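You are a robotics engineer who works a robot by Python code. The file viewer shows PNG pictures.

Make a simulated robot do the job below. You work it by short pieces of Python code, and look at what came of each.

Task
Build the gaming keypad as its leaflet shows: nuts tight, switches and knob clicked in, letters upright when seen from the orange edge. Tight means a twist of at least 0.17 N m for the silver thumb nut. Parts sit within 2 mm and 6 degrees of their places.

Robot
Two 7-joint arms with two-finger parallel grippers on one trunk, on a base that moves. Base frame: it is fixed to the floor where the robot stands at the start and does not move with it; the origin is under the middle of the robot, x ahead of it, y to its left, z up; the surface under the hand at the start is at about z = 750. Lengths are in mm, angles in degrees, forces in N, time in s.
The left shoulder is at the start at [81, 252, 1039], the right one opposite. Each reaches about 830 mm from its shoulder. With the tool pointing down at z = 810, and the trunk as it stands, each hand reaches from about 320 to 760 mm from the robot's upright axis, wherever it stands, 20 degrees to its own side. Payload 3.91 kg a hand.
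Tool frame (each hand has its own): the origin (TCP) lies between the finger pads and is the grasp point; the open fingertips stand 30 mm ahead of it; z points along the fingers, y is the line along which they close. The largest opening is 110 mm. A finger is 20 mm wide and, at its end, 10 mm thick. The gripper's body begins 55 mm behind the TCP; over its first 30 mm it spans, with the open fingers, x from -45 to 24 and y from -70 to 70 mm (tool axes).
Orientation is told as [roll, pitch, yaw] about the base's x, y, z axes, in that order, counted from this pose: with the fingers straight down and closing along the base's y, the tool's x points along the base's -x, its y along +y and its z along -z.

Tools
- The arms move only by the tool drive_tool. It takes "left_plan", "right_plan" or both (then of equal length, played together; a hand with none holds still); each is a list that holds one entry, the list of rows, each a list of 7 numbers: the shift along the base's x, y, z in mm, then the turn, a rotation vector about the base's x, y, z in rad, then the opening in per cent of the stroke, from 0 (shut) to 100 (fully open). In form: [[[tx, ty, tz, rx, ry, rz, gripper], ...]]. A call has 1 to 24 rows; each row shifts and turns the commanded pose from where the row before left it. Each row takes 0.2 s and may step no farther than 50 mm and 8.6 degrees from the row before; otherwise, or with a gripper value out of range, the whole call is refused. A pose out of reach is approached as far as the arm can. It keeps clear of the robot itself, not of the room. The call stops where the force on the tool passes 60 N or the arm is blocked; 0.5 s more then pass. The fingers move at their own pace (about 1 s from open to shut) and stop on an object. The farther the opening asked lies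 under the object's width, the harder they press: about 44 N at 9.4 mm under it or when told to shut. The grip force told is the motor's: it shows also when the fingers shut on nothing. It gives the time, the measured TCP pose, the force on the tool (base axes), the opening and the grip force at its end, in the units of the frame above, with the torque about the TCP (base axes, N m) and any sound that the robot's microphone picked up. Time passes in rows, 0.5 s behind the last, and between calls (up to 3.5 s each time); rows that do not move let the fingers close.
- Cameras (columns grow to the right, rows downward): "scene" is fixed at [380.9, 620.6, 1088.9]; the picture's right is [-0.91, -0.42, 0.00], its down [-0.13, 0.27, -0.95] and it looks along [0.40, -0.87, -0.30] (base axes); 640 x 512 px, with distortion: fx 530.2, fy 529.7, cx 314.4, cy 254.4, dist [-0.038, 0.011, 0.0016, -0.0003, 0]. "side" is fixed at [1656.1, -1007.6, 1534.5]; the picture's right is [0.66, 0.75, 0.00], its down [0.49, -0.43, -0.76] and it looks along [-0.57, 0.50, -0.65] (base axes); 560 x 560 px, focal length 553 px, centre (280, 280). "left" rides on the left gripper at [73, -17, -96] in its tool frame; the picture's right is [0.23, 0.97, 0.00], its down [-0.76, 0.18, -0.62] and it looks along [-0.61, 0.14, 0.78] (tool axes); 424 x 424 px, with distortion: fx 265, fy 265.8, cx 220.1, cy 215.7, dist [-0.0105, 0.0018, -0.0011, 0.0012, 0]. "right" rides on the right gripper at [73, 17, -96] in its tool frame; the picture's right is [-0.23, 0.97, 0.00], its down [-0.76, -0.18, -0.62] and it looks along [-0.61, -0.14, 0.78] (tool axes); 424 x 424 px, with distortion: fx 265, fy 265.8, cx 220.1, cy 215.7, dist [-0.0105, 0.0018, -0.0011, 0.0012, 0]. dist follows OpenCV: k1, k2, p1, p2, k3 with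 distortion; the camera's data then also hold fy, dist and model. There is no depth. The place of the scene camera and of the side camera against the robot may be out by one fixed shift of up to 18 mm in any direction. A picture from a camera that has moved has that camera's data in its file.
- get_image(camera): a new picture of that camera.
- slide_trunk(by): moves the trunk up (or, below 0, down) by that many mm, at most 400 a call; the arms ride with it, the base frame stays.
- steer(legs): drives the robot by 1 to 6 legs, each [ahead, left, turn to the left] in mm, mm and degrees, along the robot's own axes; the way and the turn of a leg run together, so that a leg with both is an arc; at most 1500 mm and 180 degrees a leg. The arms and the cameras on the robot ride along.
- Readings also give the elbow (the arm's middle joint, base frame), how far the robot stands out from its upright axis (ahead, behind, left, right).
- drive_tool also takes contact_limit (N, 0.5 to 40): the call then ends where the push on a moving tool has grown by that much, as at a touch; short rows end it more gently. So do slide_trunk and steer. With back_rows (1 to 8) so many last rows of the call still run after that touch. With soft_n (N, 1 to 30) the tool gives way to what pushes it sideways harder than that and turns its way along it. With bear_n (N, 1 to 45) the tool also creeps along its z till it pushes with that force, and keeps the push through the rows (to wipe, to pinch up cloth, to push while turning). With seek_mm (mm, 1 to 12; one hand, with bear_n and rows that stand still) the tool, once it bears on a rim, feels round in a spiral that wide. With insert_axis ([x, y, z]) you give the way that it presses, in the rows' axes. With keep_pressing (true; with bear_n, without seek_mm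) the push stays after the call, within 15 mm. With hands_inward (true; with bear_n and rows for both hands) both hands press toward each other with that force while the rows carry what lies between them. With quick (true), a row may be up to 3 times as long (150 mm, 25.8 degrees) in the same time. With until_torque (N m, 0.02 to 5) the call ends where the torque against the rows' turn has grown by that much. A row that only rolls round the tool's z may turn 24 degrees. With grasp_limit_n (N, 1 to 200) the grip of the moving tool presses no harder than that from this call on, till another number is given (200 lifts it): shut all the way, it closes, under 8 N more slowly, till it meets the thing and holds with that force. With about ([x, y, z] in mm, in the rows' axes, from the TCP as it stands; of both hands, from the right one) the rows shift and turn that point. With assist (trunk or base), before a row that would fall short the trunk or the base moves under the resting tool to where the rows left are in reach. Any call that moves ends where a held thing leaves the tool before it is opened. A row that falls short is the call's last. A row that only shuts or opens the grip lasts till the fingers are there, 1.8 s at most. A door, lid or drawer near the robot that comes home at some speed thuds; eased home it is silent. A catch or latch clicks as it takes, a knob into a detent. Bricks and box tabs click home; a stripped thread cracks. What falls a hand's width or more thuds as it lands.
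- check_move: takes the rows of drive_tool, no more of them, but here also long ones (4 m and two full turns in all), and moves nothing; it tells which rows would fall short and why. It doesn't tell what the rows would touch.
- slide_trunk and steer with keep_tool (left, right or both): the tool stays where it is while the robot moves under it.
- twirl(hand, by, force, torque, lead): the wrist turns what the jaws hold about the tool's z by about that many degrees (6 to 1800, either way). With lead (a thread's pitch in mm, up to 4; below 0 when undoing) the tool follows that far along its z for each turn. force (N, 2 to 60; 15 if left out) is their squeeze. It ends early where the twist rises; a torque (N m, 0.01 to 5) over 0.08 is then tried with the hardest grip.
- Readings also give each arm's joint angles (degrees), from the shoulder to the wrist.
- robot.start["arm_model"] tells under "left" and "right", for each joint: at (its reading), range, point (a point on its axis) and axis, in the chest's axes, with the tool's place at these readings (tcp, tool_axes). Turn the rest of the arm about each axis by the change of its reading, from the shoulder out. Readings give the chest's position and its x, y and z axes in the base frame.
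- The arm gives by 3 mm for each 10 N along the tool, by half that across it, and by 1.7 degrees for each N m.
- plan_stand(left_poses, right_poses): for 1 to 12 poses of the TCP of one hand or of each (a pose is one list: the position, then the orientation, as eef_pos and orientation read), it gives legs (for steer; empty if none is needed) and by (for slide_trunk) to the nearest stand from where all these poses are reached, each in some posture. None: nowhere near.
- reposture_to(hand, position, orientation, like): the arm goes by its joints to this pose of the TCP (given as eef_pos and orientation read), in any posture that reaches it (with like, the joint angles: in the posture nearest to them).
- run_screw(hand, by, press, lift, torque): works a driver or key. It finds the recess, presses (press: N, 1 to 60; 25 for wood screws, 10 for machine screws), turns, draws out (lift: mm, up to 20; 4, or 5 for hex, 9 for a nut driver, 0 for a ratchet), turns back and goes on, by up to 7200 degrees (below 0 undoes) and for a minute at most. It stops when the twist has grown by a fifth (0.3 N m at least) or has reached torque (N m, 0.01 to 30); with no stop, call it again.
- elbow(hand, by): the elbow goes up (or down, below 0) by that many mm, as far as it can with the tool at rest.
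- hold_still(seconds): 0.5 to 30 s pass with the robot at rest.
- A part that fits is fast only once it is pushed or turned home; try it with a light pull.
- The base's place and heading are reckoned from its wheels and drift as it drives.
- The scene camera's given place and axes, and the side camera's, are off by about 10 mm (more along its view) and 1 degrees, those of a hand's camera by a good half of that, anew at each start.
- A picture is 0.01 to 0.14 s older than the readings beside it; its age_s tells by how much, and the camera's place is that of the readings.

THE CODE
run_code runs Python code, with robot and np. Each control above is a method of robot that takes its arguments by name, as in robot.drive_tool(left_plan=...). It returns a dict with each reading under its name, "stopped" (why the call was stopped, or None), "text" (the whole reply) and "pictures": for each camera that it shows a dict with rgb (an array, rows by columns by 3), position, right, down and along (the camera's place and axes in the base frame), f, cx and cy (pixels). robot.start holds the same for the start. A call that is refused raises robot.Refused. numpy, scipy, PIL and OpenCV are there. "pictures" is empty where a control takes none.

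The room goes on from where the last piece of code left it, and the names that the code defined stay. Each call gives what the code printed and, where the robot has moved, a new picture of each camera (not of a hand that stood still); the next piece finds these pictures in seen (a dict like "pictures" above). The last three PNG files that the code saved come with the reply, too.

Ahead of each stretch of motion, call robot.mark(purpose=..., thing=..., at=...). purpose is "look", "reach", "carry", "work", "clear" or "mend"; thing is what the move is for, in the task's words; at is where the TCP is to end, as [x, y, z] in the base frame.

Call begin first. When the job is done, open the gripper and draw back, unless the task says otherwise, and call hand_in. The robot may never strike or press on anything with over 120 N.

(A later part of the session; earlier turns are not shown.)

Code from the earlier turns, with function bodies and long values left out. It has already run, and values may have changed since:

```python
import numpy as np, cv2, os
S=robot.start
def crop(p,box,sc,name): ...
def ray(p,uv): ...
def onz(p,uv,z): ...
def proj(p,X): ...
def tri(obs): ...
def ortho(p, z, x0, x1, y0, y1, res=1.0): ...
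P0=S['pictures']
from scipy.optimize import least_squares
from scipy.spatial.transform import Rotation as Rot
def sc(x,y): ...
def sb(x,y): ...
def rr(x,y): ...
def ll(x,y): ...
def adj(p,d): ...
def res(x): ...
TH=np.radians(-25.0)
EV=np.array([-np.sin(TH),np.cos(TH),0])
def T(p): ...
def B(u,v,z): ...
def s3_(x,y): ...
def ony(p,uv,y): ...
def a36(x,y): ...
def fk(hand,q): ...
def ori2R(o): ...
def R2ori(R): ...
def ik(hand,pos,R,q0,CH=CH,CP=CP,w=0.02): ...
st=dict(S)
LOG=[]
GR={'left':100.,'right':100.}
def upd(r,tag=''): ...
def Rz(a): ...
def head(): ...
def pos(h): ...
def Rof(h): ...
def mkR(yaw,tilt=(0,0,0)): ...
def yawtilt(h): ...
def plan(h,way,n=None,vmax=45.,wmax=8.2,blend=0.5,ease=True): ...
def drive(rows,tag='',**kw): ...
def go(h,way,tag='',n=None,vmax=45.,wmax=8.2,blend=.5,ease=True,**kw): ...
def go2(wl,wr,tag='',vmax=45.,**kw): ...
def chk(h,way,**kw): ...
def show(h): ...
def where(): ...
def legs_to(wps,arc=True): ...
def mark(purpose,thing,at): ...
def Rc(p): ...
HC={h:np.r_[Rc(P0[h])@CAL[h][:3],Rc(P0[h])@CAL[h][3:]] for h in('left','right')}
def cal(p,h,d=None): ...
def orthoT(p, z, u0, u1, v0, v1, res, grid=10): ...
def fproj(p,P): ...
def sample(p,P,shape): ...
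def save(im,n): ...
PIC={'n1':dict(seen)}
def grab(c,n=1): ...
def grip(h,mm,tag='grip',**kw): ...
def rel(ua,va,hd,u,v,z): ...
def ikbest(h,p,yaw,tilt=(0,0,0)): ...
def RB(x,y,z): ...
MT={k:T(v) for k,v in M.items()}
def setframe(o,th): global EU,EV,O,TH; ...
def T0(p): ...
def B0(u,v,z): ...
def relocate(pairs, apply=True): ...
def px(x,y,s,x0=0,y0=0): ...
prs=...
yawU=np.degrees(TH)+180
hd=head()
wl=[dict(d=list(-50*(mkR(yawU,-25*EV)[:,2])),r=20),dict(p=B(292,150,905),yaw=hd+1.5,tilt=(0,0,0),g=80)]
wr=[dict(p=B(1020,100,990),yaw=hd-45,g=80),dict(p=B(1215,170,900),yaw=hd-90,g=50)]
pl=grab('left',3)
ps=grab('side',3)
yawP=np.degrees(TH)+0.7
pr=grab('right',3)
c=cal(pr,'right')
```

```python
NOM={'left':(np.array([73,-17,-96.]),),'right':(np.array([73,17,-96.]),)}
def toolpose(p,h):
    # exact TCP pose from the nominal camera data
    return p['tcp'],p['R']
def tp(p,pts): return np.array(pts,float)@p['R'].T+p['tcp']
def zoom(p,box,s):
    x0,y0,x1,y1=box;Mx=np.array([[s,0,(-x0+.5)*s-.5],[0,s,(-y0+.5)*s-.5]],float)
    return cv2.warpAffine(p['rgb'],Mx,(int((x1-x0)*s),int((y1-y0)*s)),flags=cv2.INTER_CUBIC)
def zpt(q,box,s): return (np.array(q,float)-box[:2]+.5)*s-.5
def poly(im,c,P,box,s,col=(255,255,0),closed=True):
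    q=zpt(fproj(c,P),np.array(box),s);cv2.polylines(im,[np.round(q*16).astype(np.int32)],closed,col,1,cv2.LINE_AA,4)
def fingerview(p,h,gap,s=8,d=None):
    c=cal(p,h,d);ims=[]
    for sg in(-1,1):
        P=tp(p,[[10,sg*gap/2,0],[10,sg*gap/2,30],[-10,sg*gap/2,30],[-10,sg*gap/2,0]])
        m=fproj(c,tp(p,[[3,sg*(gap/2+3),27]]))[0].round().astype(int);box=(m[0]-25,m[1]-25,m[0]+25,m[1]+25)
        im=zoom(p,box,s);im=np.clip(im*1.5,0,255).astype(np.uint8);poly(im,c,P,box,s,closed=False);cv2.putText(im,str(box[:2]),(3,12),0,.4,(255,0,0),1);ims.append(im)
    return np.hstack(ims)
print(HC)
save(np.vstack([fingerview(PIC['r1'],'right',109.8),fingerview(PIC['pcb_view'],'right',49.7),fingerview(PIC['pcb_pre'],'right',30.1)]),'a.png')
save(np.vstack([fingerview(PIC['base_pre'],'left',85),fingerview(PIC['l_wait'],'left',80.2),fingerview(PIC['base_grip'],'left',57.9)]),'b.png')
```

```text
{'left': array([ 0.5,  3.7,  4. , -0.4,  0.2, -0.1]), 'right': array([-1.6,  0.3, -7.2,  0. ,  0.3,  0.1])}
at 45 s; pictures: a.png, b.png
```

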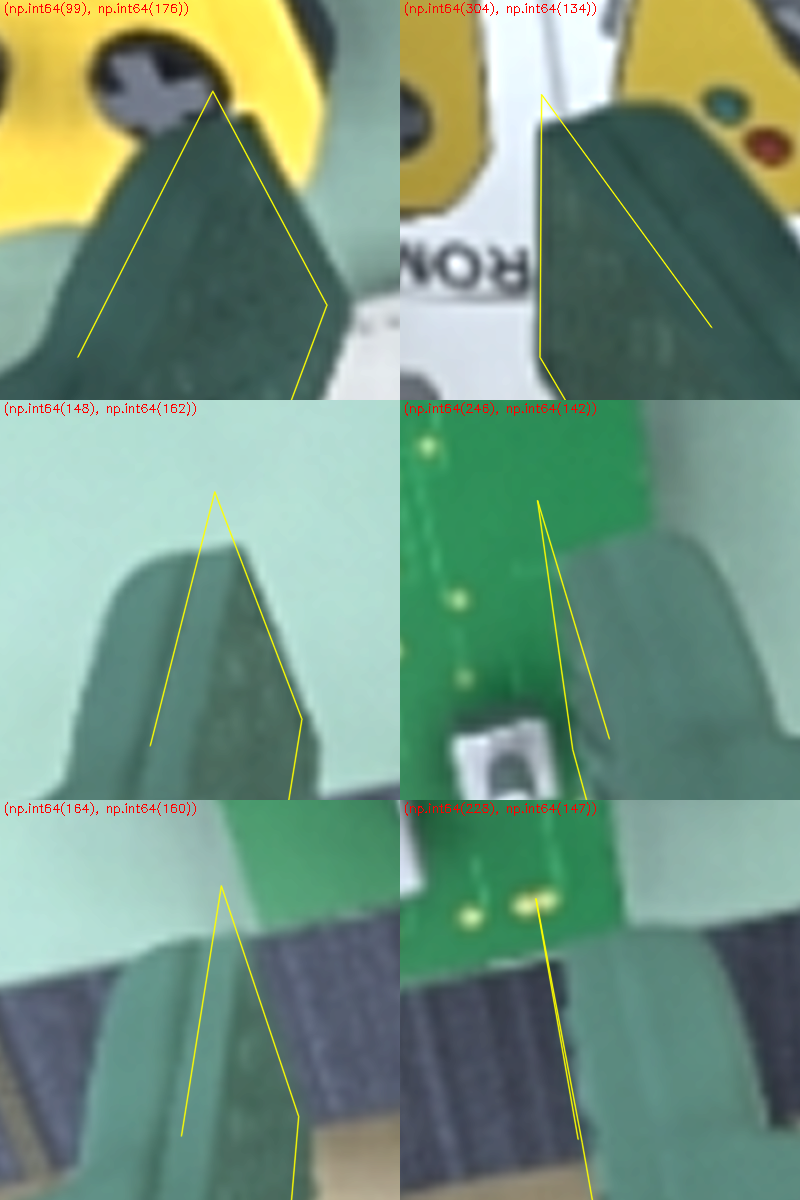

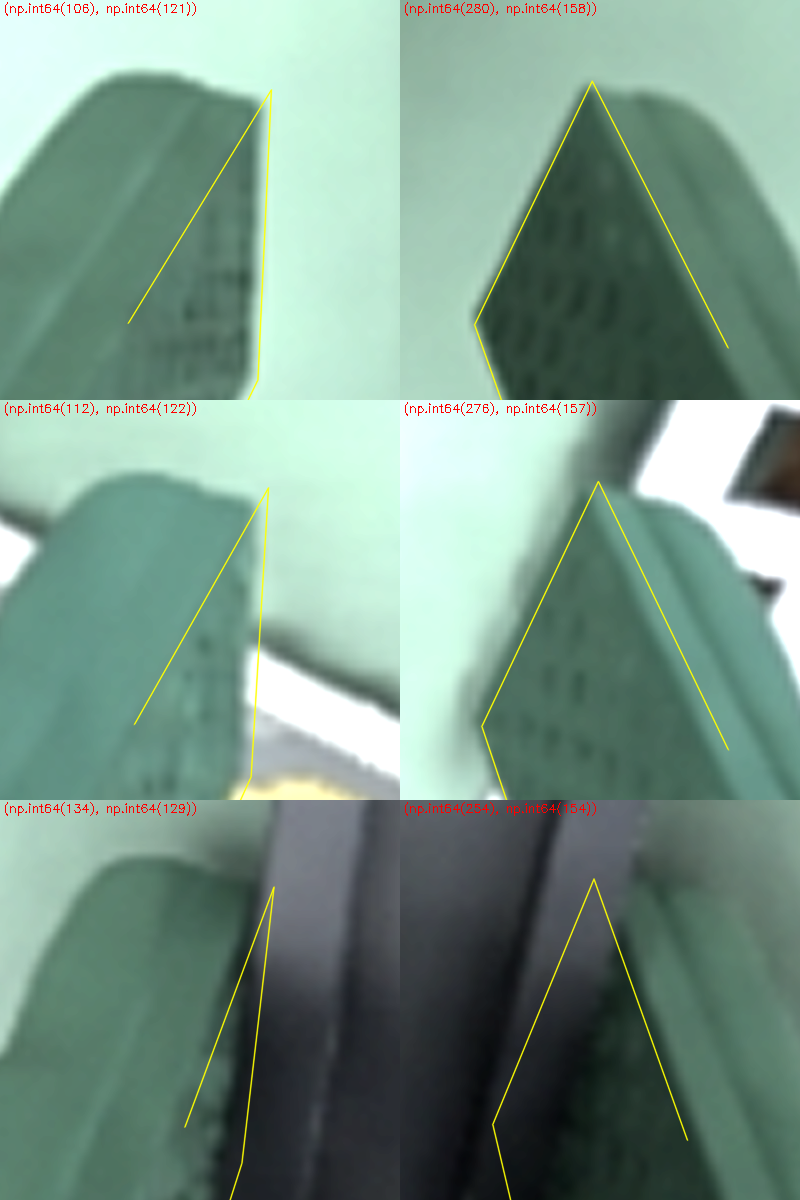

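```python
np.set_printoptions(precision=2)
for k,p in PIC.items():
    if 'tcp' in p:
        Rt=p['R'].T@Rc(p).T
        print(k,p['hand'],p['R'].T@(p['position']-p['tcp']),Rt.T.round(4).ravel().tolist())
for i in range(3):
    g=grab('right');print(g['position'],g['along'].tolist(),g['age_s'])
print(pos('right'),[ (t,r['right_eef_pos'],r['left_eef_pos']) for t,r in LOG[-8:]])
```

```text
base_pre left [ 71.05 -17.91 -95.22] [0.2261, 0.9741, -0.0019, -0.7635, 0.1759, -0.6214, -0.6051, 0.142, 0.7835]
base_at left [ 73.69 -17.28 -95.77] [0.2279, 0.9736, 0.0004, -0.7615, 0.1785, -0.623, -0.6067, 0.1417, 0.7821]
base_grip left [ 73.05 -17.89 -96.57] [0.2261, 0.9741, -0.0009, -0.7609, 0.1759, -0.6246, -0.6081, 0.1421, 0.781]
r1 right [ 73.    16.61 -93.7 ] [-0.2277, 0.9737, -0.0002, -0.7615, -0.1782, -0.6232, -0.6069, -0.1417, 0.7821]
base_rel left [ 73.44 -17.7  -93.47] [0.2265, 0.9741, 0.0001, -0.7606, 0.1768, -0.6248, -0.6085, 0.1415, 0.7808]
pcb_view right [ 71.96  16.36 -95.25] [-0.2273, 0.9738, -0.0022, -0.7606, -0.1789, -0.6242, -0.6081, -0.1402, 0.7814]
l_wait left [ 71.13 -18.08 -94.7 ] [0.2267, 0.9739, 0.0003, -0.7612, 0.1773, -0.6238, -0.6076, 0.1412, 0.7816]
pcb_pre right [ 72.13  16.47 -95.61] [-0.2273, 0.9739, -0.0018, -0.7626, -0.1792, -0.6215, -0.6056, -0.14, 0.7833]
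[1456.  -551.2  932.6] [0.4972, -0.3768, -0.7815] 0.028
[1456.  -551.2  932.6] [0.4972, -0.3768, -0.7815] 0.028
[1456.  -551.2  932.6] [0.4972, -0.3768, -0.7815] 0.028
[1515.3 -595.9  837.2] [('base in', [433.2, -167.0, 1057.4], [584.6, 168.4, 864.2]), ('steer', [431.4, -168.5, 1058.7], [582.4, 168.2, 863.3]), ('steer', [931.9, -467.5, 1059.8], [614.3, -278.5, 863.4]), ('base to W', [931.9, -467.7, 1059.9], [624.3, -261.8, 790.1]), ('base touch', [932.0, -467.9, 1059.8], [623.8, -259.9, 783.3]), ('release base', [931.9, -467.9, 1059.9], [624.4, -262.9, 783.0]), ('to pcb', [1437.1, -586.2, 897.4], [587.0, -219.1, 905.1]), ('pcb pre', [1515.3, -595.9, 837.2], [587.0, -219.1, 905.0])]
at 45 s; pictures: none, as the robot has not moved
```

```python
def nominal(h):
    s=1 if h=='left' else -1
    al=np.array([-0.6072,0.1416*s,0.7818]);al/=np.linalg.norm(al);ri=np.array([0.2271*s,0.9739,0]);ri-=al*(ri@al);ri/=np.linalg.norm(ri)
    return np.array([72.7,-17.0*s,-95.6]),np.array([ri,np.cross(al,ri),al])
MD={'left':np.zeros(6),'right':np.zeros(6)}
def camT(h,d=None):
    d=MD[h] if d is None else d;o,R=nominal(h);R=R@Rot.from_rotvec(np.radians(d[3:6])).as_matrix().T
    return dict(position=o+d[:3],right=R[0],down=R[1],along=R[2],f=265.,fy=265.8,cx=220.1,cy=215.7,dist=np.array([-0.0105,0.0018,-0.0011,0.0012,0.]))
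def picpose(p,h):
    o,Rn=nominal(h);R=Rc(p).T@Rn;U,_,Vt=np.linalg.svd(R);R=U@Vt
    return np.array(p['position'])-R@o,R
def fuse(p):
    if 'tcp2' in p: return p['tcp2'],p['R2']
    t,R=picpose(p,p['hand'])
    if 'tcp' in p: t=(t+p['tcp'])/2;R=Rot.from_matrix(np.array([R,p['R']])).mean().as_matrix()
    return t,R
def camW(p,d=None,dt=0,dr=None):
    c=camT(p['hand'],d);t,R=fuse(p)
    if dr is not None:R=Rot.from_rotvec(np.radians(dr)).as_matrix()@R
    c['position']=t+dt+R@c['position']
    for k in('right','down','along'):c[k]=R@c[k]
    c['rgb']=p['rgb'];return c
from scipy.ndimage import map_coordinates,gaussian_filter1d
def edges(img,c,A,Bp,rng=2.5,pol=0,thr=3.0):
    """A: 3D points on edges, Bp: points a little further along each edge. img: float 2D or 3D. returns q, normal, ok, strength"""
    a=fproj(c,A);b=fproj(c,Bp);t=b-a;t/=np.linalg.norm(t,axis=1)[:,None]+1e-9;n=np.c_[t[:,1],-t[:,0]]
    s=np.arange(-rng-1.5,rng+1.51,.1);im=img[...,None] if img.ndim==2 else img;pr=0
    for o in(-.7,0,.7):
        X=a[:,0,None]+n[:,0,None]*s+o*t[:,0,None];Y=a[:,1,None]+n[:,1,None]*s+o*t[:,1,None]
        pr=pr+cv2.remap(im.astype(np.float32),X.astype(np.float32),Y.astype(np.float32),cv2.INTER_CUBIC,borderMode=cv2.BORDER_REPLICATE).reshape(len(a),len(s),-1)/3
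    g=gaussian_filter1d(pr,4,axis=1,order=1,mode='nearest')*10
    g=np.linalg.norm(g,axis=2) if np.isscalar(pol) and pol==0 else g[...,0]*np.reshape(pol,(-1,1))
    m=np.abs(s)<=rng;gi=np.where(m,g,-1e9);k=gi.argmax(1);gs=gi.max(1)
    ok=(gs>thr)&(np.abs(s[k])<rng-.05)&(a[:,0]>3)&(a[:,0]<420)&(a[:,1]>3)&(a[:,1]<420)
    off=np.zeros(len(a))
    for i in range(len(a)):
        w=np.clip(g[i,max(k[i]-12,0):k[i]+13]-.5*gs[i],0,None);off[i]=(w@s[max(k[i]-12,0):k[i]+13])/(w.sum()+1e-9)
    return a+n*off[:,None],n,ok,gs
def segpts(segs,step=2.,trim=1.2):
    A=[];Bp=[];I=[]
    for i,(a,b) in enumerate(segs):
        a=np.array(a,float);b=np.array(b,float);L=np.linalg.norm(b-a);d=(b-a)/L
        for s in np.linspace(trim,L-trim,max(2,int((L-2*trim)/step)+1)):A.append(a+d*s);Bp.append(a+d*(s+.2));I.append(i)
    return np.array(A),np.array(Bp),np.array(I)
def rect(x0,x1,y0,y1,z): return [((x0,y0,z),(x1,y0,z)),((x1,y0,z),(x1,y1,z)),((x1,y1,z),(x0,y1,z)),((x0,y1,z),(x0,y0,z))]
def pk(box,x,y): return (box[0]+(x+.5)/8-.5,box[1]+(y+.5)/8-.5)
FO={'right':[((10,-54.9,30),pk((99,176),251,115)),((-10,-54.9,30),pk((99,176),352,312)),((10,54.9,30),pk((304,134),136,127)),((-10,54.9,30),pk((304,134),136,362)),
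 ((10,-24.85,30),pk((148,162),241,143)),((-10,-24.85,30),pk((148,162),320,348)),((10,24.85,30),pk((246,142),153,162)),((10,-15.05,30),pk((164,160),238,135)),((-10,-15.05,30),pk((164,160),315,335)),((10,15.05,30),pk((223,147),164,138))],
 'left':[((10,-42.5,30),pk((106,121),259,103)),((-10,-42.5,30),pk((106,121),249,385)),((10,42.5,30),pk((280,158),186,86)),((-10,42.5,30),pk((280,158),72,321)),((10,-40.1,30),pk((112,122),252,102)),((-10,-40.1,30),pk((112,122),243,380)),((10,40.1,30),pk((276,157),190,85)),((-10,40.1,30),pk((276,157),76,324))]}
for h in FO:
    f=lambda d:np.r_[((fproj(camT(h,d),[a for a,b in FO[h]])-[b for a,b in FO[h]])/.35).ravel(),d[:3]/4,d[3:]/.5]
    s=least_squares(f,np.zeros(6));MD[h]=s.x;print(h,s.x,(s.fun[:-6]*.35).round(1),np.sqrt(np.diag(np.linalg.inv(s.jac.T@s.jac))))
for k in('pcb_view','pcb_pre'):
    c=camW(PIC[k]);print(k,T(fuse(PIC[k])[0]))
save(np.vstack([orthoT(camW(PIC[k]),762,1170,1330,160,225,.13,10) for k in('pcb_view','pcb_pre')]),'a.png')
```

```text
right [11.29  2.18 -4.04  0.57 -1.59  0.63] [-0.7 -0.6  0.8 -0.  -0.5 -0.9 -0.5  1.2 -0.6 -0.3  0.4  0.8 -1.4 -1.1  0.  -0.8  0.2  1.4  2.5  0.7] [0.87 0.8  0.63 0.25 0.38 0.16]
left [-4.46  2.11  2.74 -0.07 -1.16  0.36] [ 0.2 -0.5  0.4  0.2  0.4 -0.5  0.   0.5  0.1 -0.3 -0.3  0.7 -0.4 -0.3 -0.4  0.3] [0.84 1.05 0.55 0.36 0.39 0.19]
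pcb_view [1217.93  169.63  897.25]
pcb_pre [1292.85  193.37  837.12]
at 45 s; pictures: a.png
```

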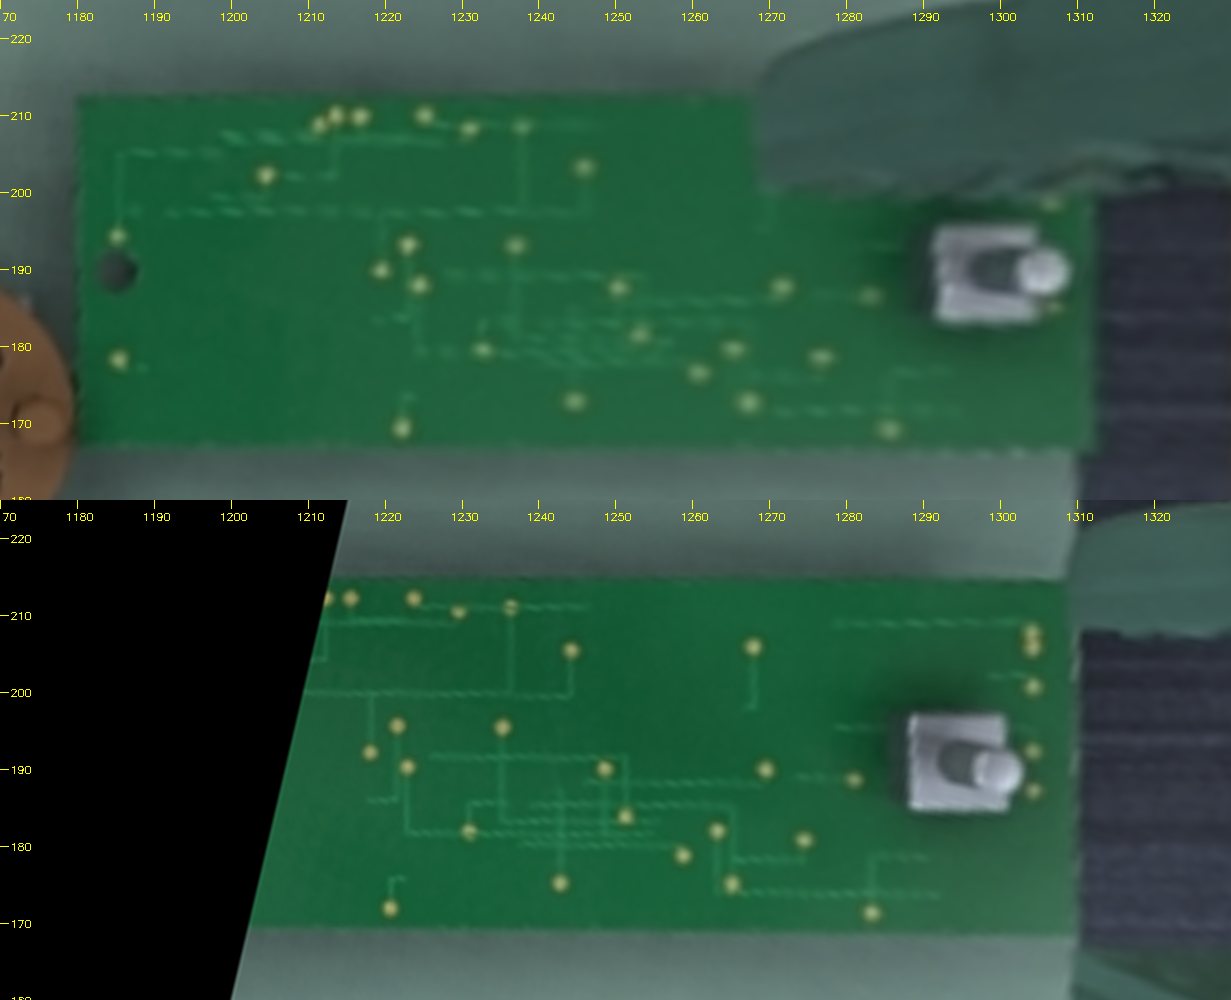

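```python
for k,h in(('n1','right'),('n1','left')): q=dict(PIC[k][h]);q['hand']=h;PIC[k+h]=q
for h in('left','right'): q=dict(P0[h]);q['hand']=h;q['tcp']=np.array(S[h+'_eef_pos']);q['R']=ori2R(S[h+'_orientation']);PIC['p0'+h]=q
DIM=dict(pL=184.,pW=58.,px0=-51.5,pitch=22.,prow=11.,hole=14.,kx=46.5,cL=132.,cW=48.,bL=130.,bW=46.,fw=10.,fz=30.,fy=0.)
def m_plate(D,outer=True,knob=True):
    s=[]
    for i in range(4):
        for sg in(-1,1):
            x=D['px0']+i*D['pitch'];y=sg*D['prow'];a=D['hole']/2;s+=rect(x-a,x+a,y-a,y+a,0)
    if outer:s+=rect(-D['pL']/2,D['pL']/2,-D['pW']/2,D['pW']/2,0)
    return s
def m_base(D): return rect(-D['pL']/2,D['pL']/2,-D['pW']/2,D['pW']/2,0)+rect(-D['cL']/2,D['cL']/2,-D['cW']/2,D['cW']/2,0)
def m_pcb(D): return rect(-D['bL']/2,D['bL']/2,-D['bW']/2,D['bW']/2,0)
def place(P,o):
    R=Rz(o[3])
    if len(o)>4:R=Rot.from_rotvec(np.radians([o[4],o[5],0])).as_matrix()@R
    return np.asarray(P,float)@R.T+o[:3]
def hidden(c,p,P,gap):
    # mask of gripper parts in the picture
    h=p['hand'];ct=camT(h);m=np.zeros((424,424),np.uint8)
    for sg in(-1,1):
        for z0,z1,th in((30.5,0,11.5),(3,-50,22)):
            V=[(x,sg*(gap/2+y),z) for x in(-11.5,11.5) for y in(-1,th) for z in(z0,z1)]
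            cv2.fillConvexPoly(m,cv2.convexHull(fproj(ct,V).round().astype(np.int32)),1)
    a,b=((222,280) if h=='left' else (303,240))
    cv2.fillConvexPoly(m,np.array([[0,a],[423,b],[423,423],[0,423]]),1);m=cv2.dilate(m,np.ones((5,5),np.uint8))
    q=fproj(c,P).round().astype(int);ins=(q>=0).all(1)&(q<424).all(1);q=np.clip(q,0,423)
    return (m[q[:,1],q[:,0]]>0)|~ins
def sfrac(segs,step=2.,trim=1.2):
    I=[];F=[]
    for i,(a,b) in enumerate(segs):
        L=np.linalg.norm(np.subtract(b,a))
        for s in np.linspace(trim,L-trim,max(2,int((L-2*trim)/step)+1)):I.append(i);F.append(s/L)
    return np.array(I),np.array(F)
def spts(segs,I,F): s=np.array(segs,float);return s[I,0]+(s[I,1]-s[I,0])*F[:,None]
def measure(p,c,segs,o,gap,rng,step=2.,front=None,thr=3.,excl=None,trim=1.2):
    I,F=sfrac(segs,step,trim);A=place(spts(segs,I,F),o);Bq=place(spts(segs,I,F+.01),o)
    q,n,ok,gs=edges(p['rgb'].astype(np.float32),c,A,Bq,rng,0,thr)
    if gap is not None: ok&=~hidden(c,p,A,gap)
    if front is not None:
        # keep only top edges whose side wall is not seen (front[i]=+1 outline, -1 hole, 0 always)
        d=Bq-A;nn=np.c_[d[:,1],-d[:,0]];v=(np.array(c['position'])-A)[:,:2]
        ok&=~(np.array(front)[I]*(nn*v).sum(1)>0)
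    if excl is not None: ok&=~excl(spts(segs,I,F),I)
    return I[ok],F[ok],q[ok],n[ok]
def fitobj(p,segs,o,gap,front=None,free=(0,1,3),rngs=(5,2.5,1.5),c=None,**kw):
    c=camW(p) if c is None else c;o=np.array(o,float);free=list(free)
    for rng in rngs:
        I,F,q,n=measure(p,c,segs,o,gap,rng,front=front,**kw);Pm=spts(segs,I,F)
        def f(x):
            oo=o.copy();oo[free]=x;return ((fproj(c,place(Pm,oo))-q)*n).sum(1)
        s=least_squares(f,o[free],loss='cauchy',f_scale=.3*rng/1.5);o[free]=s.x
    return o,(I,F,q,n),np.median(np.abs(s.fun))
def draw(p,c,segs,o,ms=None,s=4,pad=10,box=None):
    Q=fproj(c,place(np.array(segs).reshape(-1,3),o))
    if box is None: box=np.r_[np.clip(Q.min(0)-pad,0,424),np.clip(Q.max(0)+pad,0,424)].astype(int)
    im=zoom(p,box,s)
    for a,b in segs: poly(im,c,place(np.linspace(a,b,8),o),box,s,(255,255,0),False)
    if ms is not None:
        for q in zpt(ms[2],np.array(box),s): cv2.circle(im,tuple(np.round(q*16).astype(int)),16,(255,0,0),-1,cv2.LINE_AA,4)
    return im
def tile(ims,name=None):
    H=max(i.shape[0] for i in ims);out=np.hstack([np.pad(i,((0,H-i.shape[0]),(0,4),(0,0))) for i in ims])
    if name: save(out,name)
    return out
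MD={'left':np.array([-4.46,2.11,2.74,-.07,-1.16,.36])*0,'right':np.zeros(6)}
for h in FO:
    f=lambda d:np.r_[((fproj(camT(h,d),[a for a,b in FO[h]])-[b for a,b in FO[h]])/1.).ravel(),d[:3]/4,d[3:]/.3]
    MD[h]=least_squares(f,np.zeros(6)).x;print(MD[h])
FRP=[-1]*32+[1]*4;FRB=[1]*4+[-1]*4
VIEWS=[('p0right','plate0',m_plate,FRP,110,[*B0(172,160,764),-25-88.5]),('n1right','plate0',m_plate,FRP,110,[*B0(174,160,764),-25-88.5]),
('pcb_view','pcb',m_pcb,[0]*4,49.7,[*B(1246,191,762),np.degrees(TH)+.5]),('pcb_pre','pcb',m_pcb,[0]*4,30.1,[*B(1246,192,762),np.degrees(TH)+.5]),
('base_pre','base0',m_base,FRB,85,[*B0(536.7,510.3,764),-22.45]),('base_at','base0',m_base,FRB,76.2,[*B0(536.7,510.3,764),-22.45]),
('base_rel','base1',m_base,FRB,76.9,[*B(361,128,764),np.degrees(TH)]),('l_wait','base1',m_base,FRB,80.2,[*B(361,128,764),np.degrees(TH)]),('l_wait','plate1',m_plate,FRP,80.2,[*B(172,160,764),np.degrees(TH)-88.5])]
ims=[];MS=[]
for k,on,mf,fr,gap,o in VIEWS:
    o2,ms,e=fitobj(PIC[k],mf(DIM),o,gap,fr,free=(0,1,3) if k in('pcb_pre',) else (0,1,2,3),rngs=(4,4,3,2.5,1.5));MS.append((o2,ms))
    print(k,on,T(o2),round(o2[3],2),len(ms[0]),round(e,3)) if False else print(k,on,T(o2[:3]),round(o2[3],2),len(ms[0]),round(e,3))
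    ims.append(draw(PIC[k],camW(PIC[k]),mf(DIM),o2,ms,s=3))
tile(ims[:4],'a.png');tile(ims[4:7],'b.png');tile(ims[7:],'c.png')
```

```text
[ 7.96  0.23 -6.35  0.03 -0.07  0.19]
[-6.64  1.82  1.46 -0.1  -0.14  0.19]
p0right plate0 [159.29 154.52 763.12] -113.59 190 0.082
n1right plate0 [160.88 156.71 764.53] -113.13 190 0.084
pcb_view pcb [1242.36  191.    762.13] -24.22 137 0.114
pcb_pre pcb [1243.87  191.91  762.  ] -24.34 109 0.133
base_pre base0 [529.75 507.16 764.63] -22.74 176 0.144
base_at base0 [477.36 504.66 763.94] -22.69 84 0.171
base_rel base1 [335.48 126.74 763.76] -24.95 127 0.117
l_wait base1 [360.79 127.68 765.38] -25.05 178 0.109
l_wait plate1 [193.11 153.66 794.39] -113.23 103 0.068
at 45 s; pictures: a.png, b.png, c.png
```

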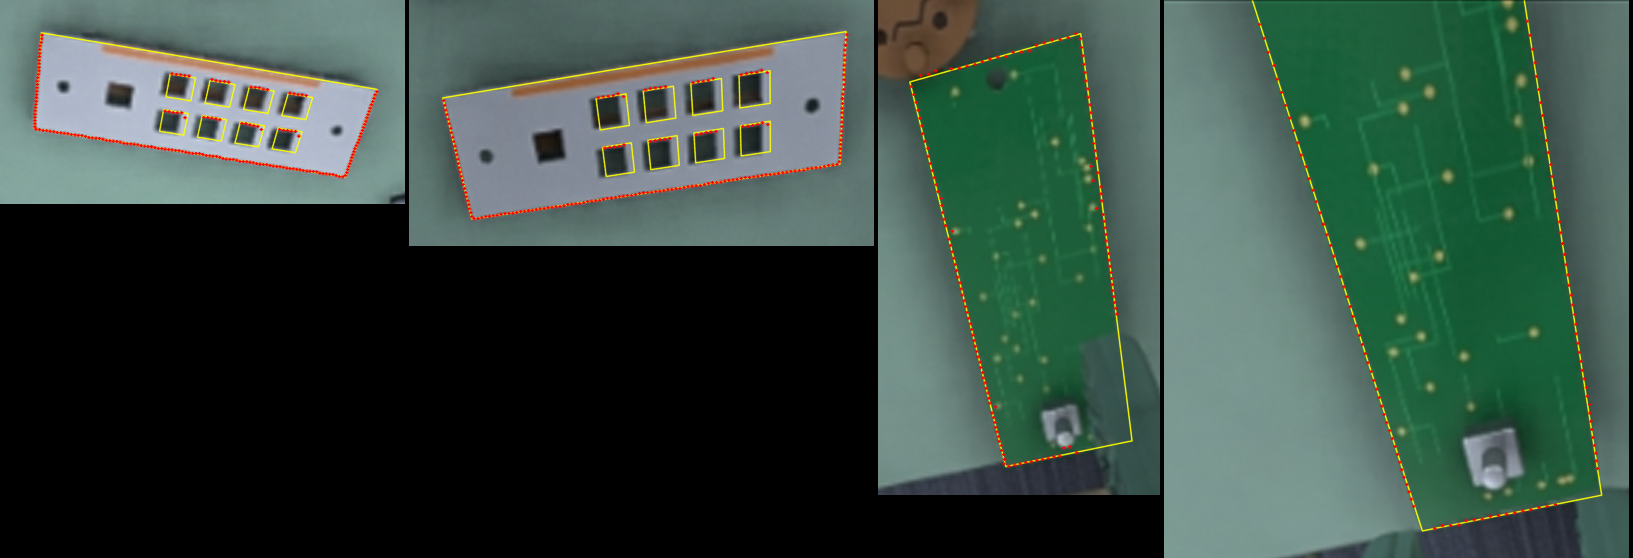

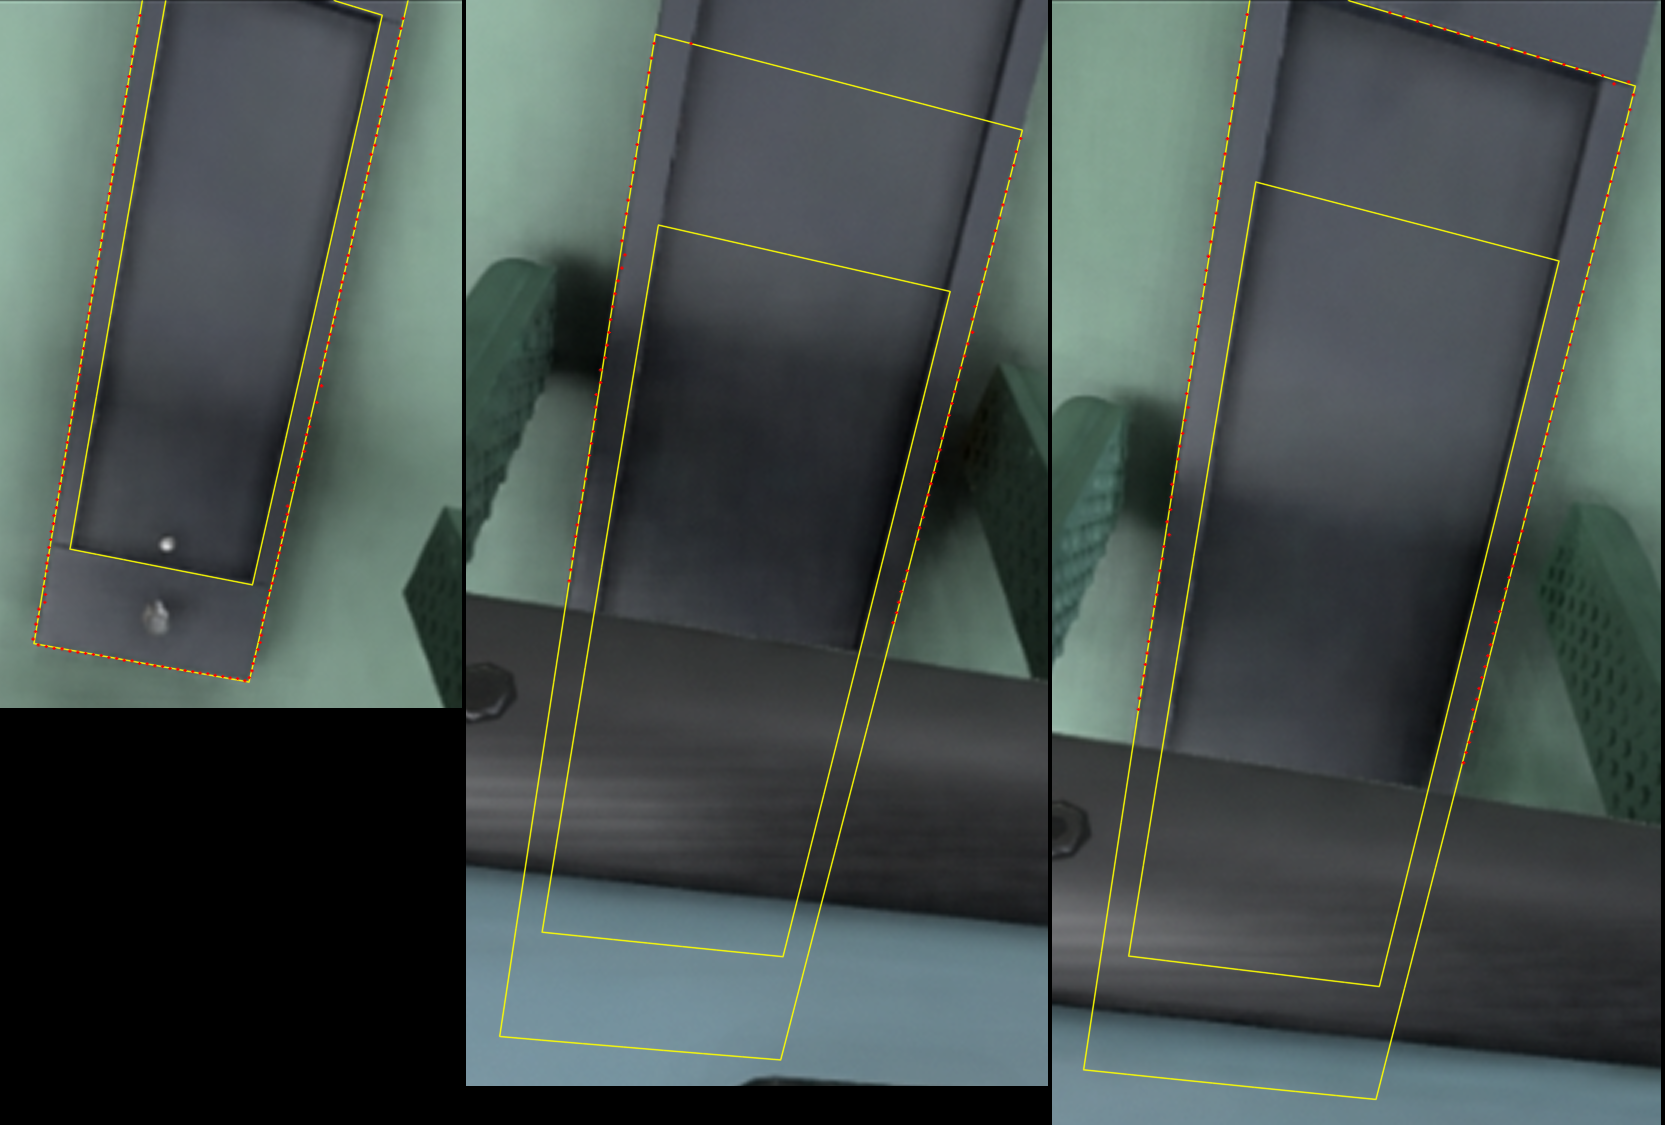

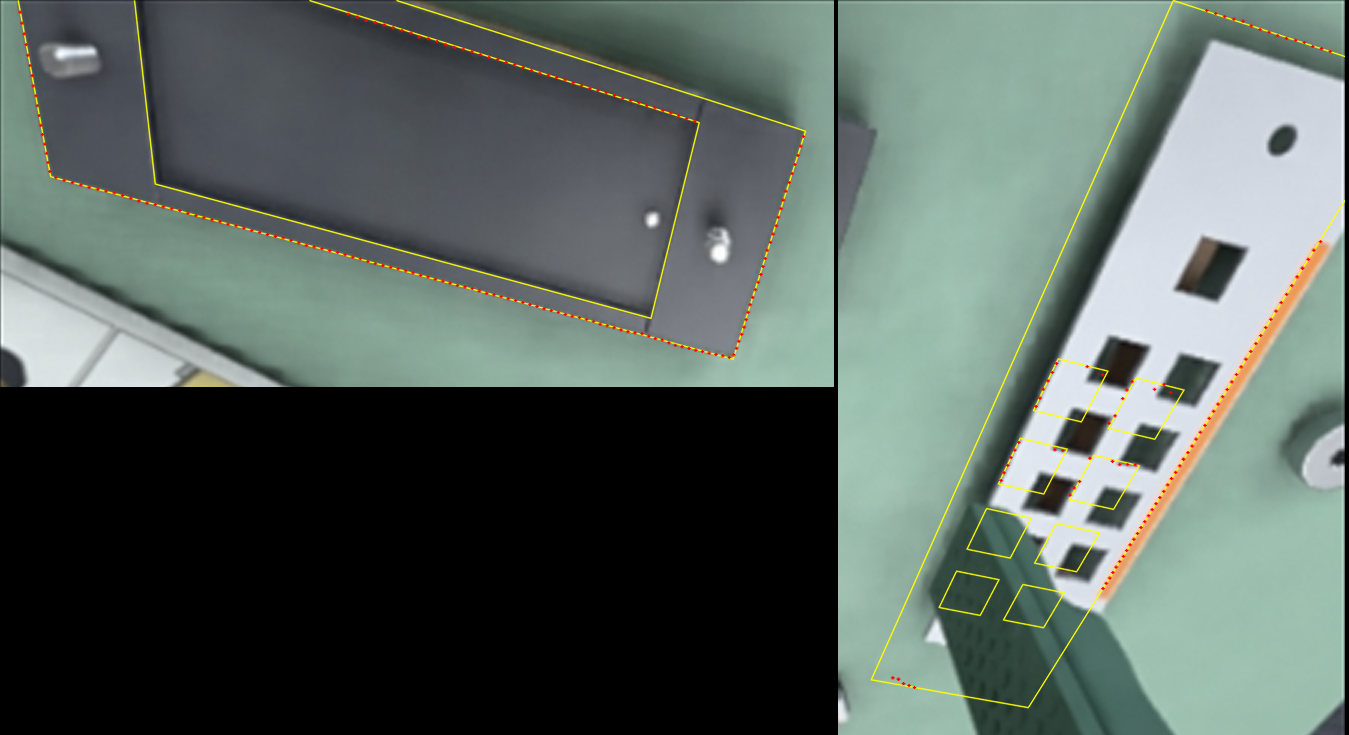

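```python
def fitobj(p,segs,o,gap,front=None,free=(0,1,3),rngs=(5,2.5,1.5),c=None,prior=8.,**kw):
    c=camW(p) if c is None else c;o=np.array(o,float);free=list(free)
    for rng in rngs:
        I,F,q,n=measure(p,c,segs,o,gap,rng,front=front,**kw);Pm=spts(segs,I,F);x0=o[free].copy()
        def f(x):
            oo=o.copy();oo[free]=x;return np.r_[((fproj(c,place(Pm,oo))-q)*n).sum(1),(x-x0)/prior]
        s=least_squares(f,x0,loss='cauchy',f_scale=.3*rng/1.5);o[free]=s.x
    return o,(I,F,q,n),np.median(np.abs(s.fun[:-len(free)]))
p=PIC['l_wait'];c=camW(p);kh=onz(c,(379.5,89.5),764);print(T(kh))
o=[*(kh-Rz(-113.2)@np.array([46.5,0,0])),-113.2]
o2,ms,e=fitobj(p,m_plate(DIM),o,80.2,FRP,free=(0,1,2,3),rngs=(3,2,1.5));print(T(o2[:3]),o2[3],e);MS[8]=(o2,ms)
save(draw(p,c,m_plate(DIM),o2,ms,s=4),'a.png')
BAV=[dict(pic=k,obj=(on if k!='n1right' else 'plate0b'),mf=mf,ms=ms,o=o2) for (k,on,mf,fr,gap,o),(o2,ms) in zip(VIEWS,MS) if k not in('base_at','base_rel')]
def bundle(BAV,dims,extra=None,sig=.25):
    pics=sorted({v['pic'] for v in BAV});objs=sorted({v['obj'] for v in BAV});o0={v['obj']:v['o'][:4] for v in BAV}
    x0=np.r_[MD['left'],MD['right'],[DIM[d] for d in dims],np.zeros(6*len(pics)),np.ravel([o0[o] for o in objs])]
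    def unpack(x):
        D=dict(DIM);D.update(zip(dims,x[12:12+len(dims)]));a=12+len(dims)
        return {'left':x[:6],'right':x[6:12]},D,dict(zip(pics,x[a:a+6*len(pics)].reshape(-1,6))),dict(zip(objs,x[a+6*len(pics):].reshape(-1,4)))
    def f(x):
        md,D,pp,oo=unpack(x);r=[]
        for v in BAV:
            p=PIC[v['pic']];c=camW(p,md[p['hand']],pp[v['pic']][:3],pp[v['pic']][3:]);I,F,q,n=v['ms']
            e=((fproj(c,place(spts(v['mf'](D),I,F),oo[v['obj']]))-q)*n).sum(1)/sig
            r.append(np.sign(e)*np.sqrt(2*np.log1p(e*e/2))*.6)
        for h in md:
            r.append(md[h]/[5,5,5,.5,.5,.5])
            P=np.array([a for a,b in FO[h]],float);P=np.c_[np.sign(P[:,0])*D['fw'],P[:,1]+np.sign(P[:,1])*D['fy'],np.full(len(P),D['fz'])]
            r.append(((fproj(camT(h,md[h]),P)-[b for a,b in FO[h]])/.6).ravel())
        for k in pp:r.append(pp[k]/[.7,.7,.7,.12,.12,.12])
        r.append([(D['fw']-10)/1,(D['fz']-30)/.3,D['fy']/.5])
        if extra:r.append(extra(oo,D))
        return np.concatenate(r)
    s=least_squares(f,x0,x_scale='jac');sd=np.sqrt(np.diag(np.linalg.pinv(s.jac.T@s.jac)))
    return unpack(s.x),unpack(sd),s
ex=lambda oo,D:[(oo['plate0'][2]-oo['plate0b'][2])/.1,(oo['plate0'][2]-oo['plate1'][2])/.1,(oo['base0'][2]-oo['base1'][2])/.1]
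(md,D,pp,oo),(smd,sD,_,soo),s=bundle(BAV,['px0','pitch','prow','hole','fw','fz','fy'],ex)
print(md,smd,{k:round(float(v),2) for k,v in D.items()});print(pp)
for k in oo:print(k,T(oo[k][:3]),oo[k][3],soo[k])
```

```text
[167.73 107.06 764.  ]
[162.02 153.39 756.72] -113.10156159091268 0.08975799285702335
{'left': array([-7.47,  1.57,  2.93, -0.29, -0.13,  0.21]), 'right': array([ 6.9 ,  0.29, -5.32,  0.01,  0.01,  0.35])} {'left': array([0.58, 0.56, 0.8 , 0.18, 0.19, 0.17]), 'right': array([0.61, 0.77, 0.85, 0.24, 0.18, 0.19])} {'pL': 184.0, 'pW': 58.0, 'px0': -48.14, 'pitch': 21.99, 'prow': 11.5, 'hole': 13.64, 'kx': 46.5, 'cL': 132.0, 'cW': 48.0, 'bL': 130.0, 'bW': 46.0, 'fw': 9.44, 'fz': 30.01, 'fy': -0.35}
{'base_pre': array([ 0.  ,  0.  ,  0.24, -0.04, -0.03,  0.  ]), 'l_wait': array([ 0.  , -0.  , -0.23,  0.03, -0.04, -0.  ]), 'n1right': array([ 0.  , -0.  , -0.54, -0.  ,  0.01, -0.  ]), 'p0right': array([ 0.  , -0.  ,  0.53,  0.02, -0.05, -0.  ]), 'pcb_pre': array([-0.7 , -0.24, -0.34, -0.01,  0.04,  0.05]), 'pcb_view': array([ 0.7 ,  0.24,  0.34,  0.05, -0.01, -0.04])}
base0 [529.74 506.72 763.37] -22.8388936049319 [0.79 0.78 0.98 0.19]
base1 [360.23 128.6  763.37] -25.098035530184042 [0.82 0.91 0.98 0.21]
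pcb [1243.64  191.44  761.22] -24.44669875446868 [0.7  0.65 0.96 0.21]
plate0 [159.91 154.51 762.57] -113.76013904022336 [1.32 1.74 1.   0.24]
plate0b [161.45 156.66 762.58] -113.28789825811782 [1.36 1.57 1.   0.22]
plate1 [166.6  155.08 762.57] -113.05820762748316 [1.06 0.97 1.   0.25]
at 45 s; pictures: a.png
```

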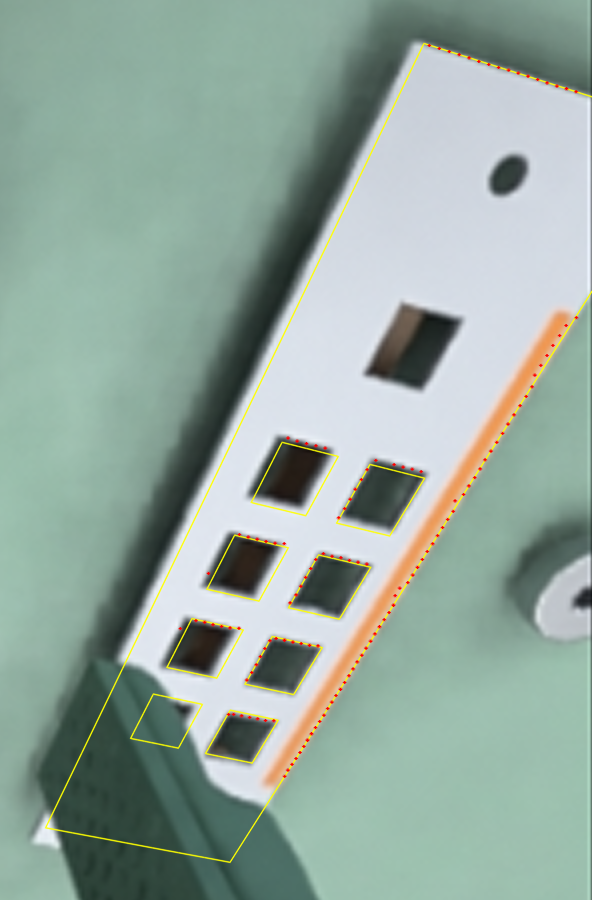

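```python
MD={k:v.copy() for k,v in md.items()};DIM.update(px0=-48.3,pitch=22.,prow=11.5,hole=14.,fw=D['fw'],fy=D['fy'])
# pose tracking
EST={h:pos(h).copy() for h in('left','right')};VAR={h:.6 for h in EST};SEQ={'n':0};USED={}
def kal(h,z,R=.64):
    k=VAR[h]/(VAR[h]+R);EST[h]=EST[h]+k*(np.array(z)-EST[h]);VAR[h]*=(1-k)
def rawpos(h): return np.array(st[h+'_eef_pos'],float)
def pos(h): return EST[h].copy()
def reset_est(hs=('left','right')):
    for h in hs: EST[h]=rawpos(h);VAR[h]=.64
def drive(rows,tag='',**kw):
    n=len(next(iter(rows.values())));parts=int(np.ceil(n/24));ed=np.linspace(0,n,parts+1).round().astype(int)
    for a,b in zip(ed[:-1],ed[1:]):
        F0={h:np.array(st[h+'_force']) for h in EST}
        r=upd(robot.drive_tool(**{h+'_plan':[v[a:b]] for h,v in rows.items()},**kw),tag)
        for h,v in rows.items():
            GR[h]=v[b-1][6];w=np.array(v[a:b]);d=w[:,:3].sum(0);EST[h]=EST[h]+d
            VAR[h]+=(.1+.004*np.linalg.norm(d)+.3*np.linalg.norm(w[:,3:6].sum(0)))**2
            if r['stopped'] or np.linalg.norm(np.array(st[h+'_force'])-F0[h])>2.5 or any(k in kw for k in('bear_n','soft_n','about')) or np.linalg.norm(EST[h]-rawpos(h))>4: VAR[h]+=100
            kal(h,rawpos(h))
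        if r['stopped']: print('STOPPED:',r['stopped']);break
    for line in r['text'].split('\n'):
        if any(w in line for w in('sound','heard','click','thud','microphone','short','seek','sank','snap')): print('>>',line)
    return r
def grab(c,n=1):
    ps=[robot.get_image(camera=c)['pictures'][c] for _ in range(n)]
    p=dict(ps[-1])
    if n>1:p['rgb']=np.mean([q['rgb'] for q in ps],0).round().astype(np.uint8)
    if c in('left','right'):
        p['hand']=c;t,R=picpose(p,c)
        if USED.get(c) is None or np.linalg.norm(USED[c]-t)>.15: kal(c,t);USED[c]=t
        p['tcp']=p['tcp2']=pos(c);p['R']=p['R2']=Rot.from_matrix(np.array([R,Rof(c)])).mean().as_matrix();p['gap']=st[c+'_finger_gap']
    return p
def steer(wps):
    r=upd(robot.steer(legs=legs_to(wps)),'steer');reset_est();print(r['stopped']);where();return r
p=grab('right',3);PIC['pcb_pre2']=p;c=camW(p)
oP,ms,e=fitobj(p,m_pcb(DIM),oo['pcb'],30.1,[0]*4,free=(0,1,3),rngs=(3,1.5));print(T(oP[:3]),oP[3],e,T(pos('right')))
oe=np.r_[place([[46.6,0,6]],oP)[0],oP[3]]
segs=rect(-6,6,-6,6,0)
for z in(4,5,6,7,8):
    o2,ms,e=fitobj(p,segs,oe+[0,0,z-6,0],None,[0]*4,free=(0,1),rngs=(3,1.5),step=1.)
    print(z,Rz(-oP[3])@(o2[:3]-oP[:3]),e)
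pv=PIC['pcb_view']
print('shaft top',[Rz(-oP[3])@(tri([(camW(pv),px(859,638,3.3)),(c,px(455,795,5,130,0))])[0]-oP[:3])])
print([Rz(-oP[3])@(onz(c,px(455,795,5,130,0),oP[2]+z)-oP[:3]) for z in(14,16,18)])
save(draw(p,c,segs,o2,ms,s=14),'a.png')
```

```text
[1244.42  192.    761.22] -24.503074198230188 0.09650780641753862 [1292.84  193.37  837.12]
4 [47.54 -0.45  4.  ] 0.06565943845478106
5 [47.1  -0.35  5.  ] 0.07657748610076678
6 [46.67 -0.24  6.  ] 0.10586526916225719
7 [46.24 -0.13  7.  ] 0.12711305399868864
8 [45.82 -0.02  8.  ] 0.1444802921759599
shaft top [array([49.77, -0.94, 10.21])]
[array([47.7 , -0.24, 14.  ]), array([46.73, -0.01, 16.  ]), array([45.76,  0.21, 18.  ])]
at 45 s; pictures: a.png
```

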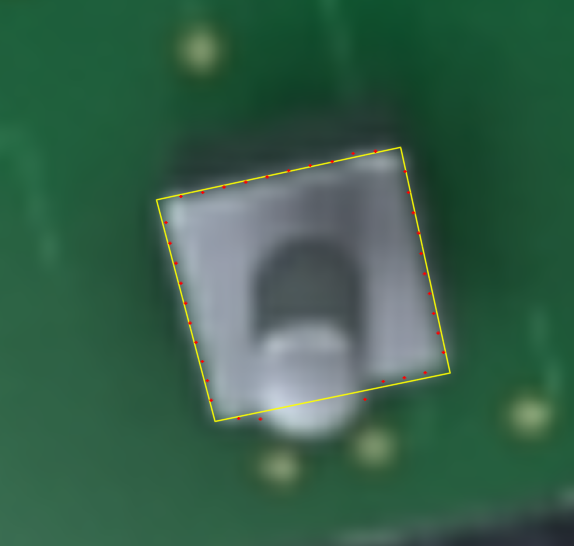

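```python
tgt=place([[46.6,0,31.5]],oP)[0]
mark('reach','green circuit board',tgt)
r=go('right',[dict(p=tgt,yaw=oP[3],tilt=(0,0,0),g=21)],'pcb down',vmax=18);show('right')
p=grab('right',2);PIC['pcb_at']=p;c=camW(p)
o2,ms,e=fitobj(p,m_pcb(DIM),oP,21,[0]*4,free=(0,1,2,3),rngs=(4,2,1.5))
def intool(p,o):
    t,R=fuse(p);return R.T@(np.array(o[:3])-t)
print('pcb',T(o2[:3]),o2[3],e,'encoder in tool',intool(p,place([[46.6,0,0]],o2)[0]))
save(draw(p,c,m_pcb(DIM),o2,ms,s=4,pad=30),'a.png')
```

```text
right uvz [1290.78  189.72  793.5 ] yaw -24.4 tilt [ 0.46 -0.21] F [1.9, -0.9, 5.2] Tq [0.0, 0.01, -0.01] gap 21.9 grip 0.1 q [107.5, 74.1, -77.8, 49.5, -91.0, 84.3, -115.4] elbow [1133.67  -73.58 1016.2 ]
pcb [1244.54  192.94  764.16] -27.55038542916146 0.15083372108467819 encoder in tool [ 0.12  0.23 29.16]
at 46 s; pictures: scene, right, side, a.png
```

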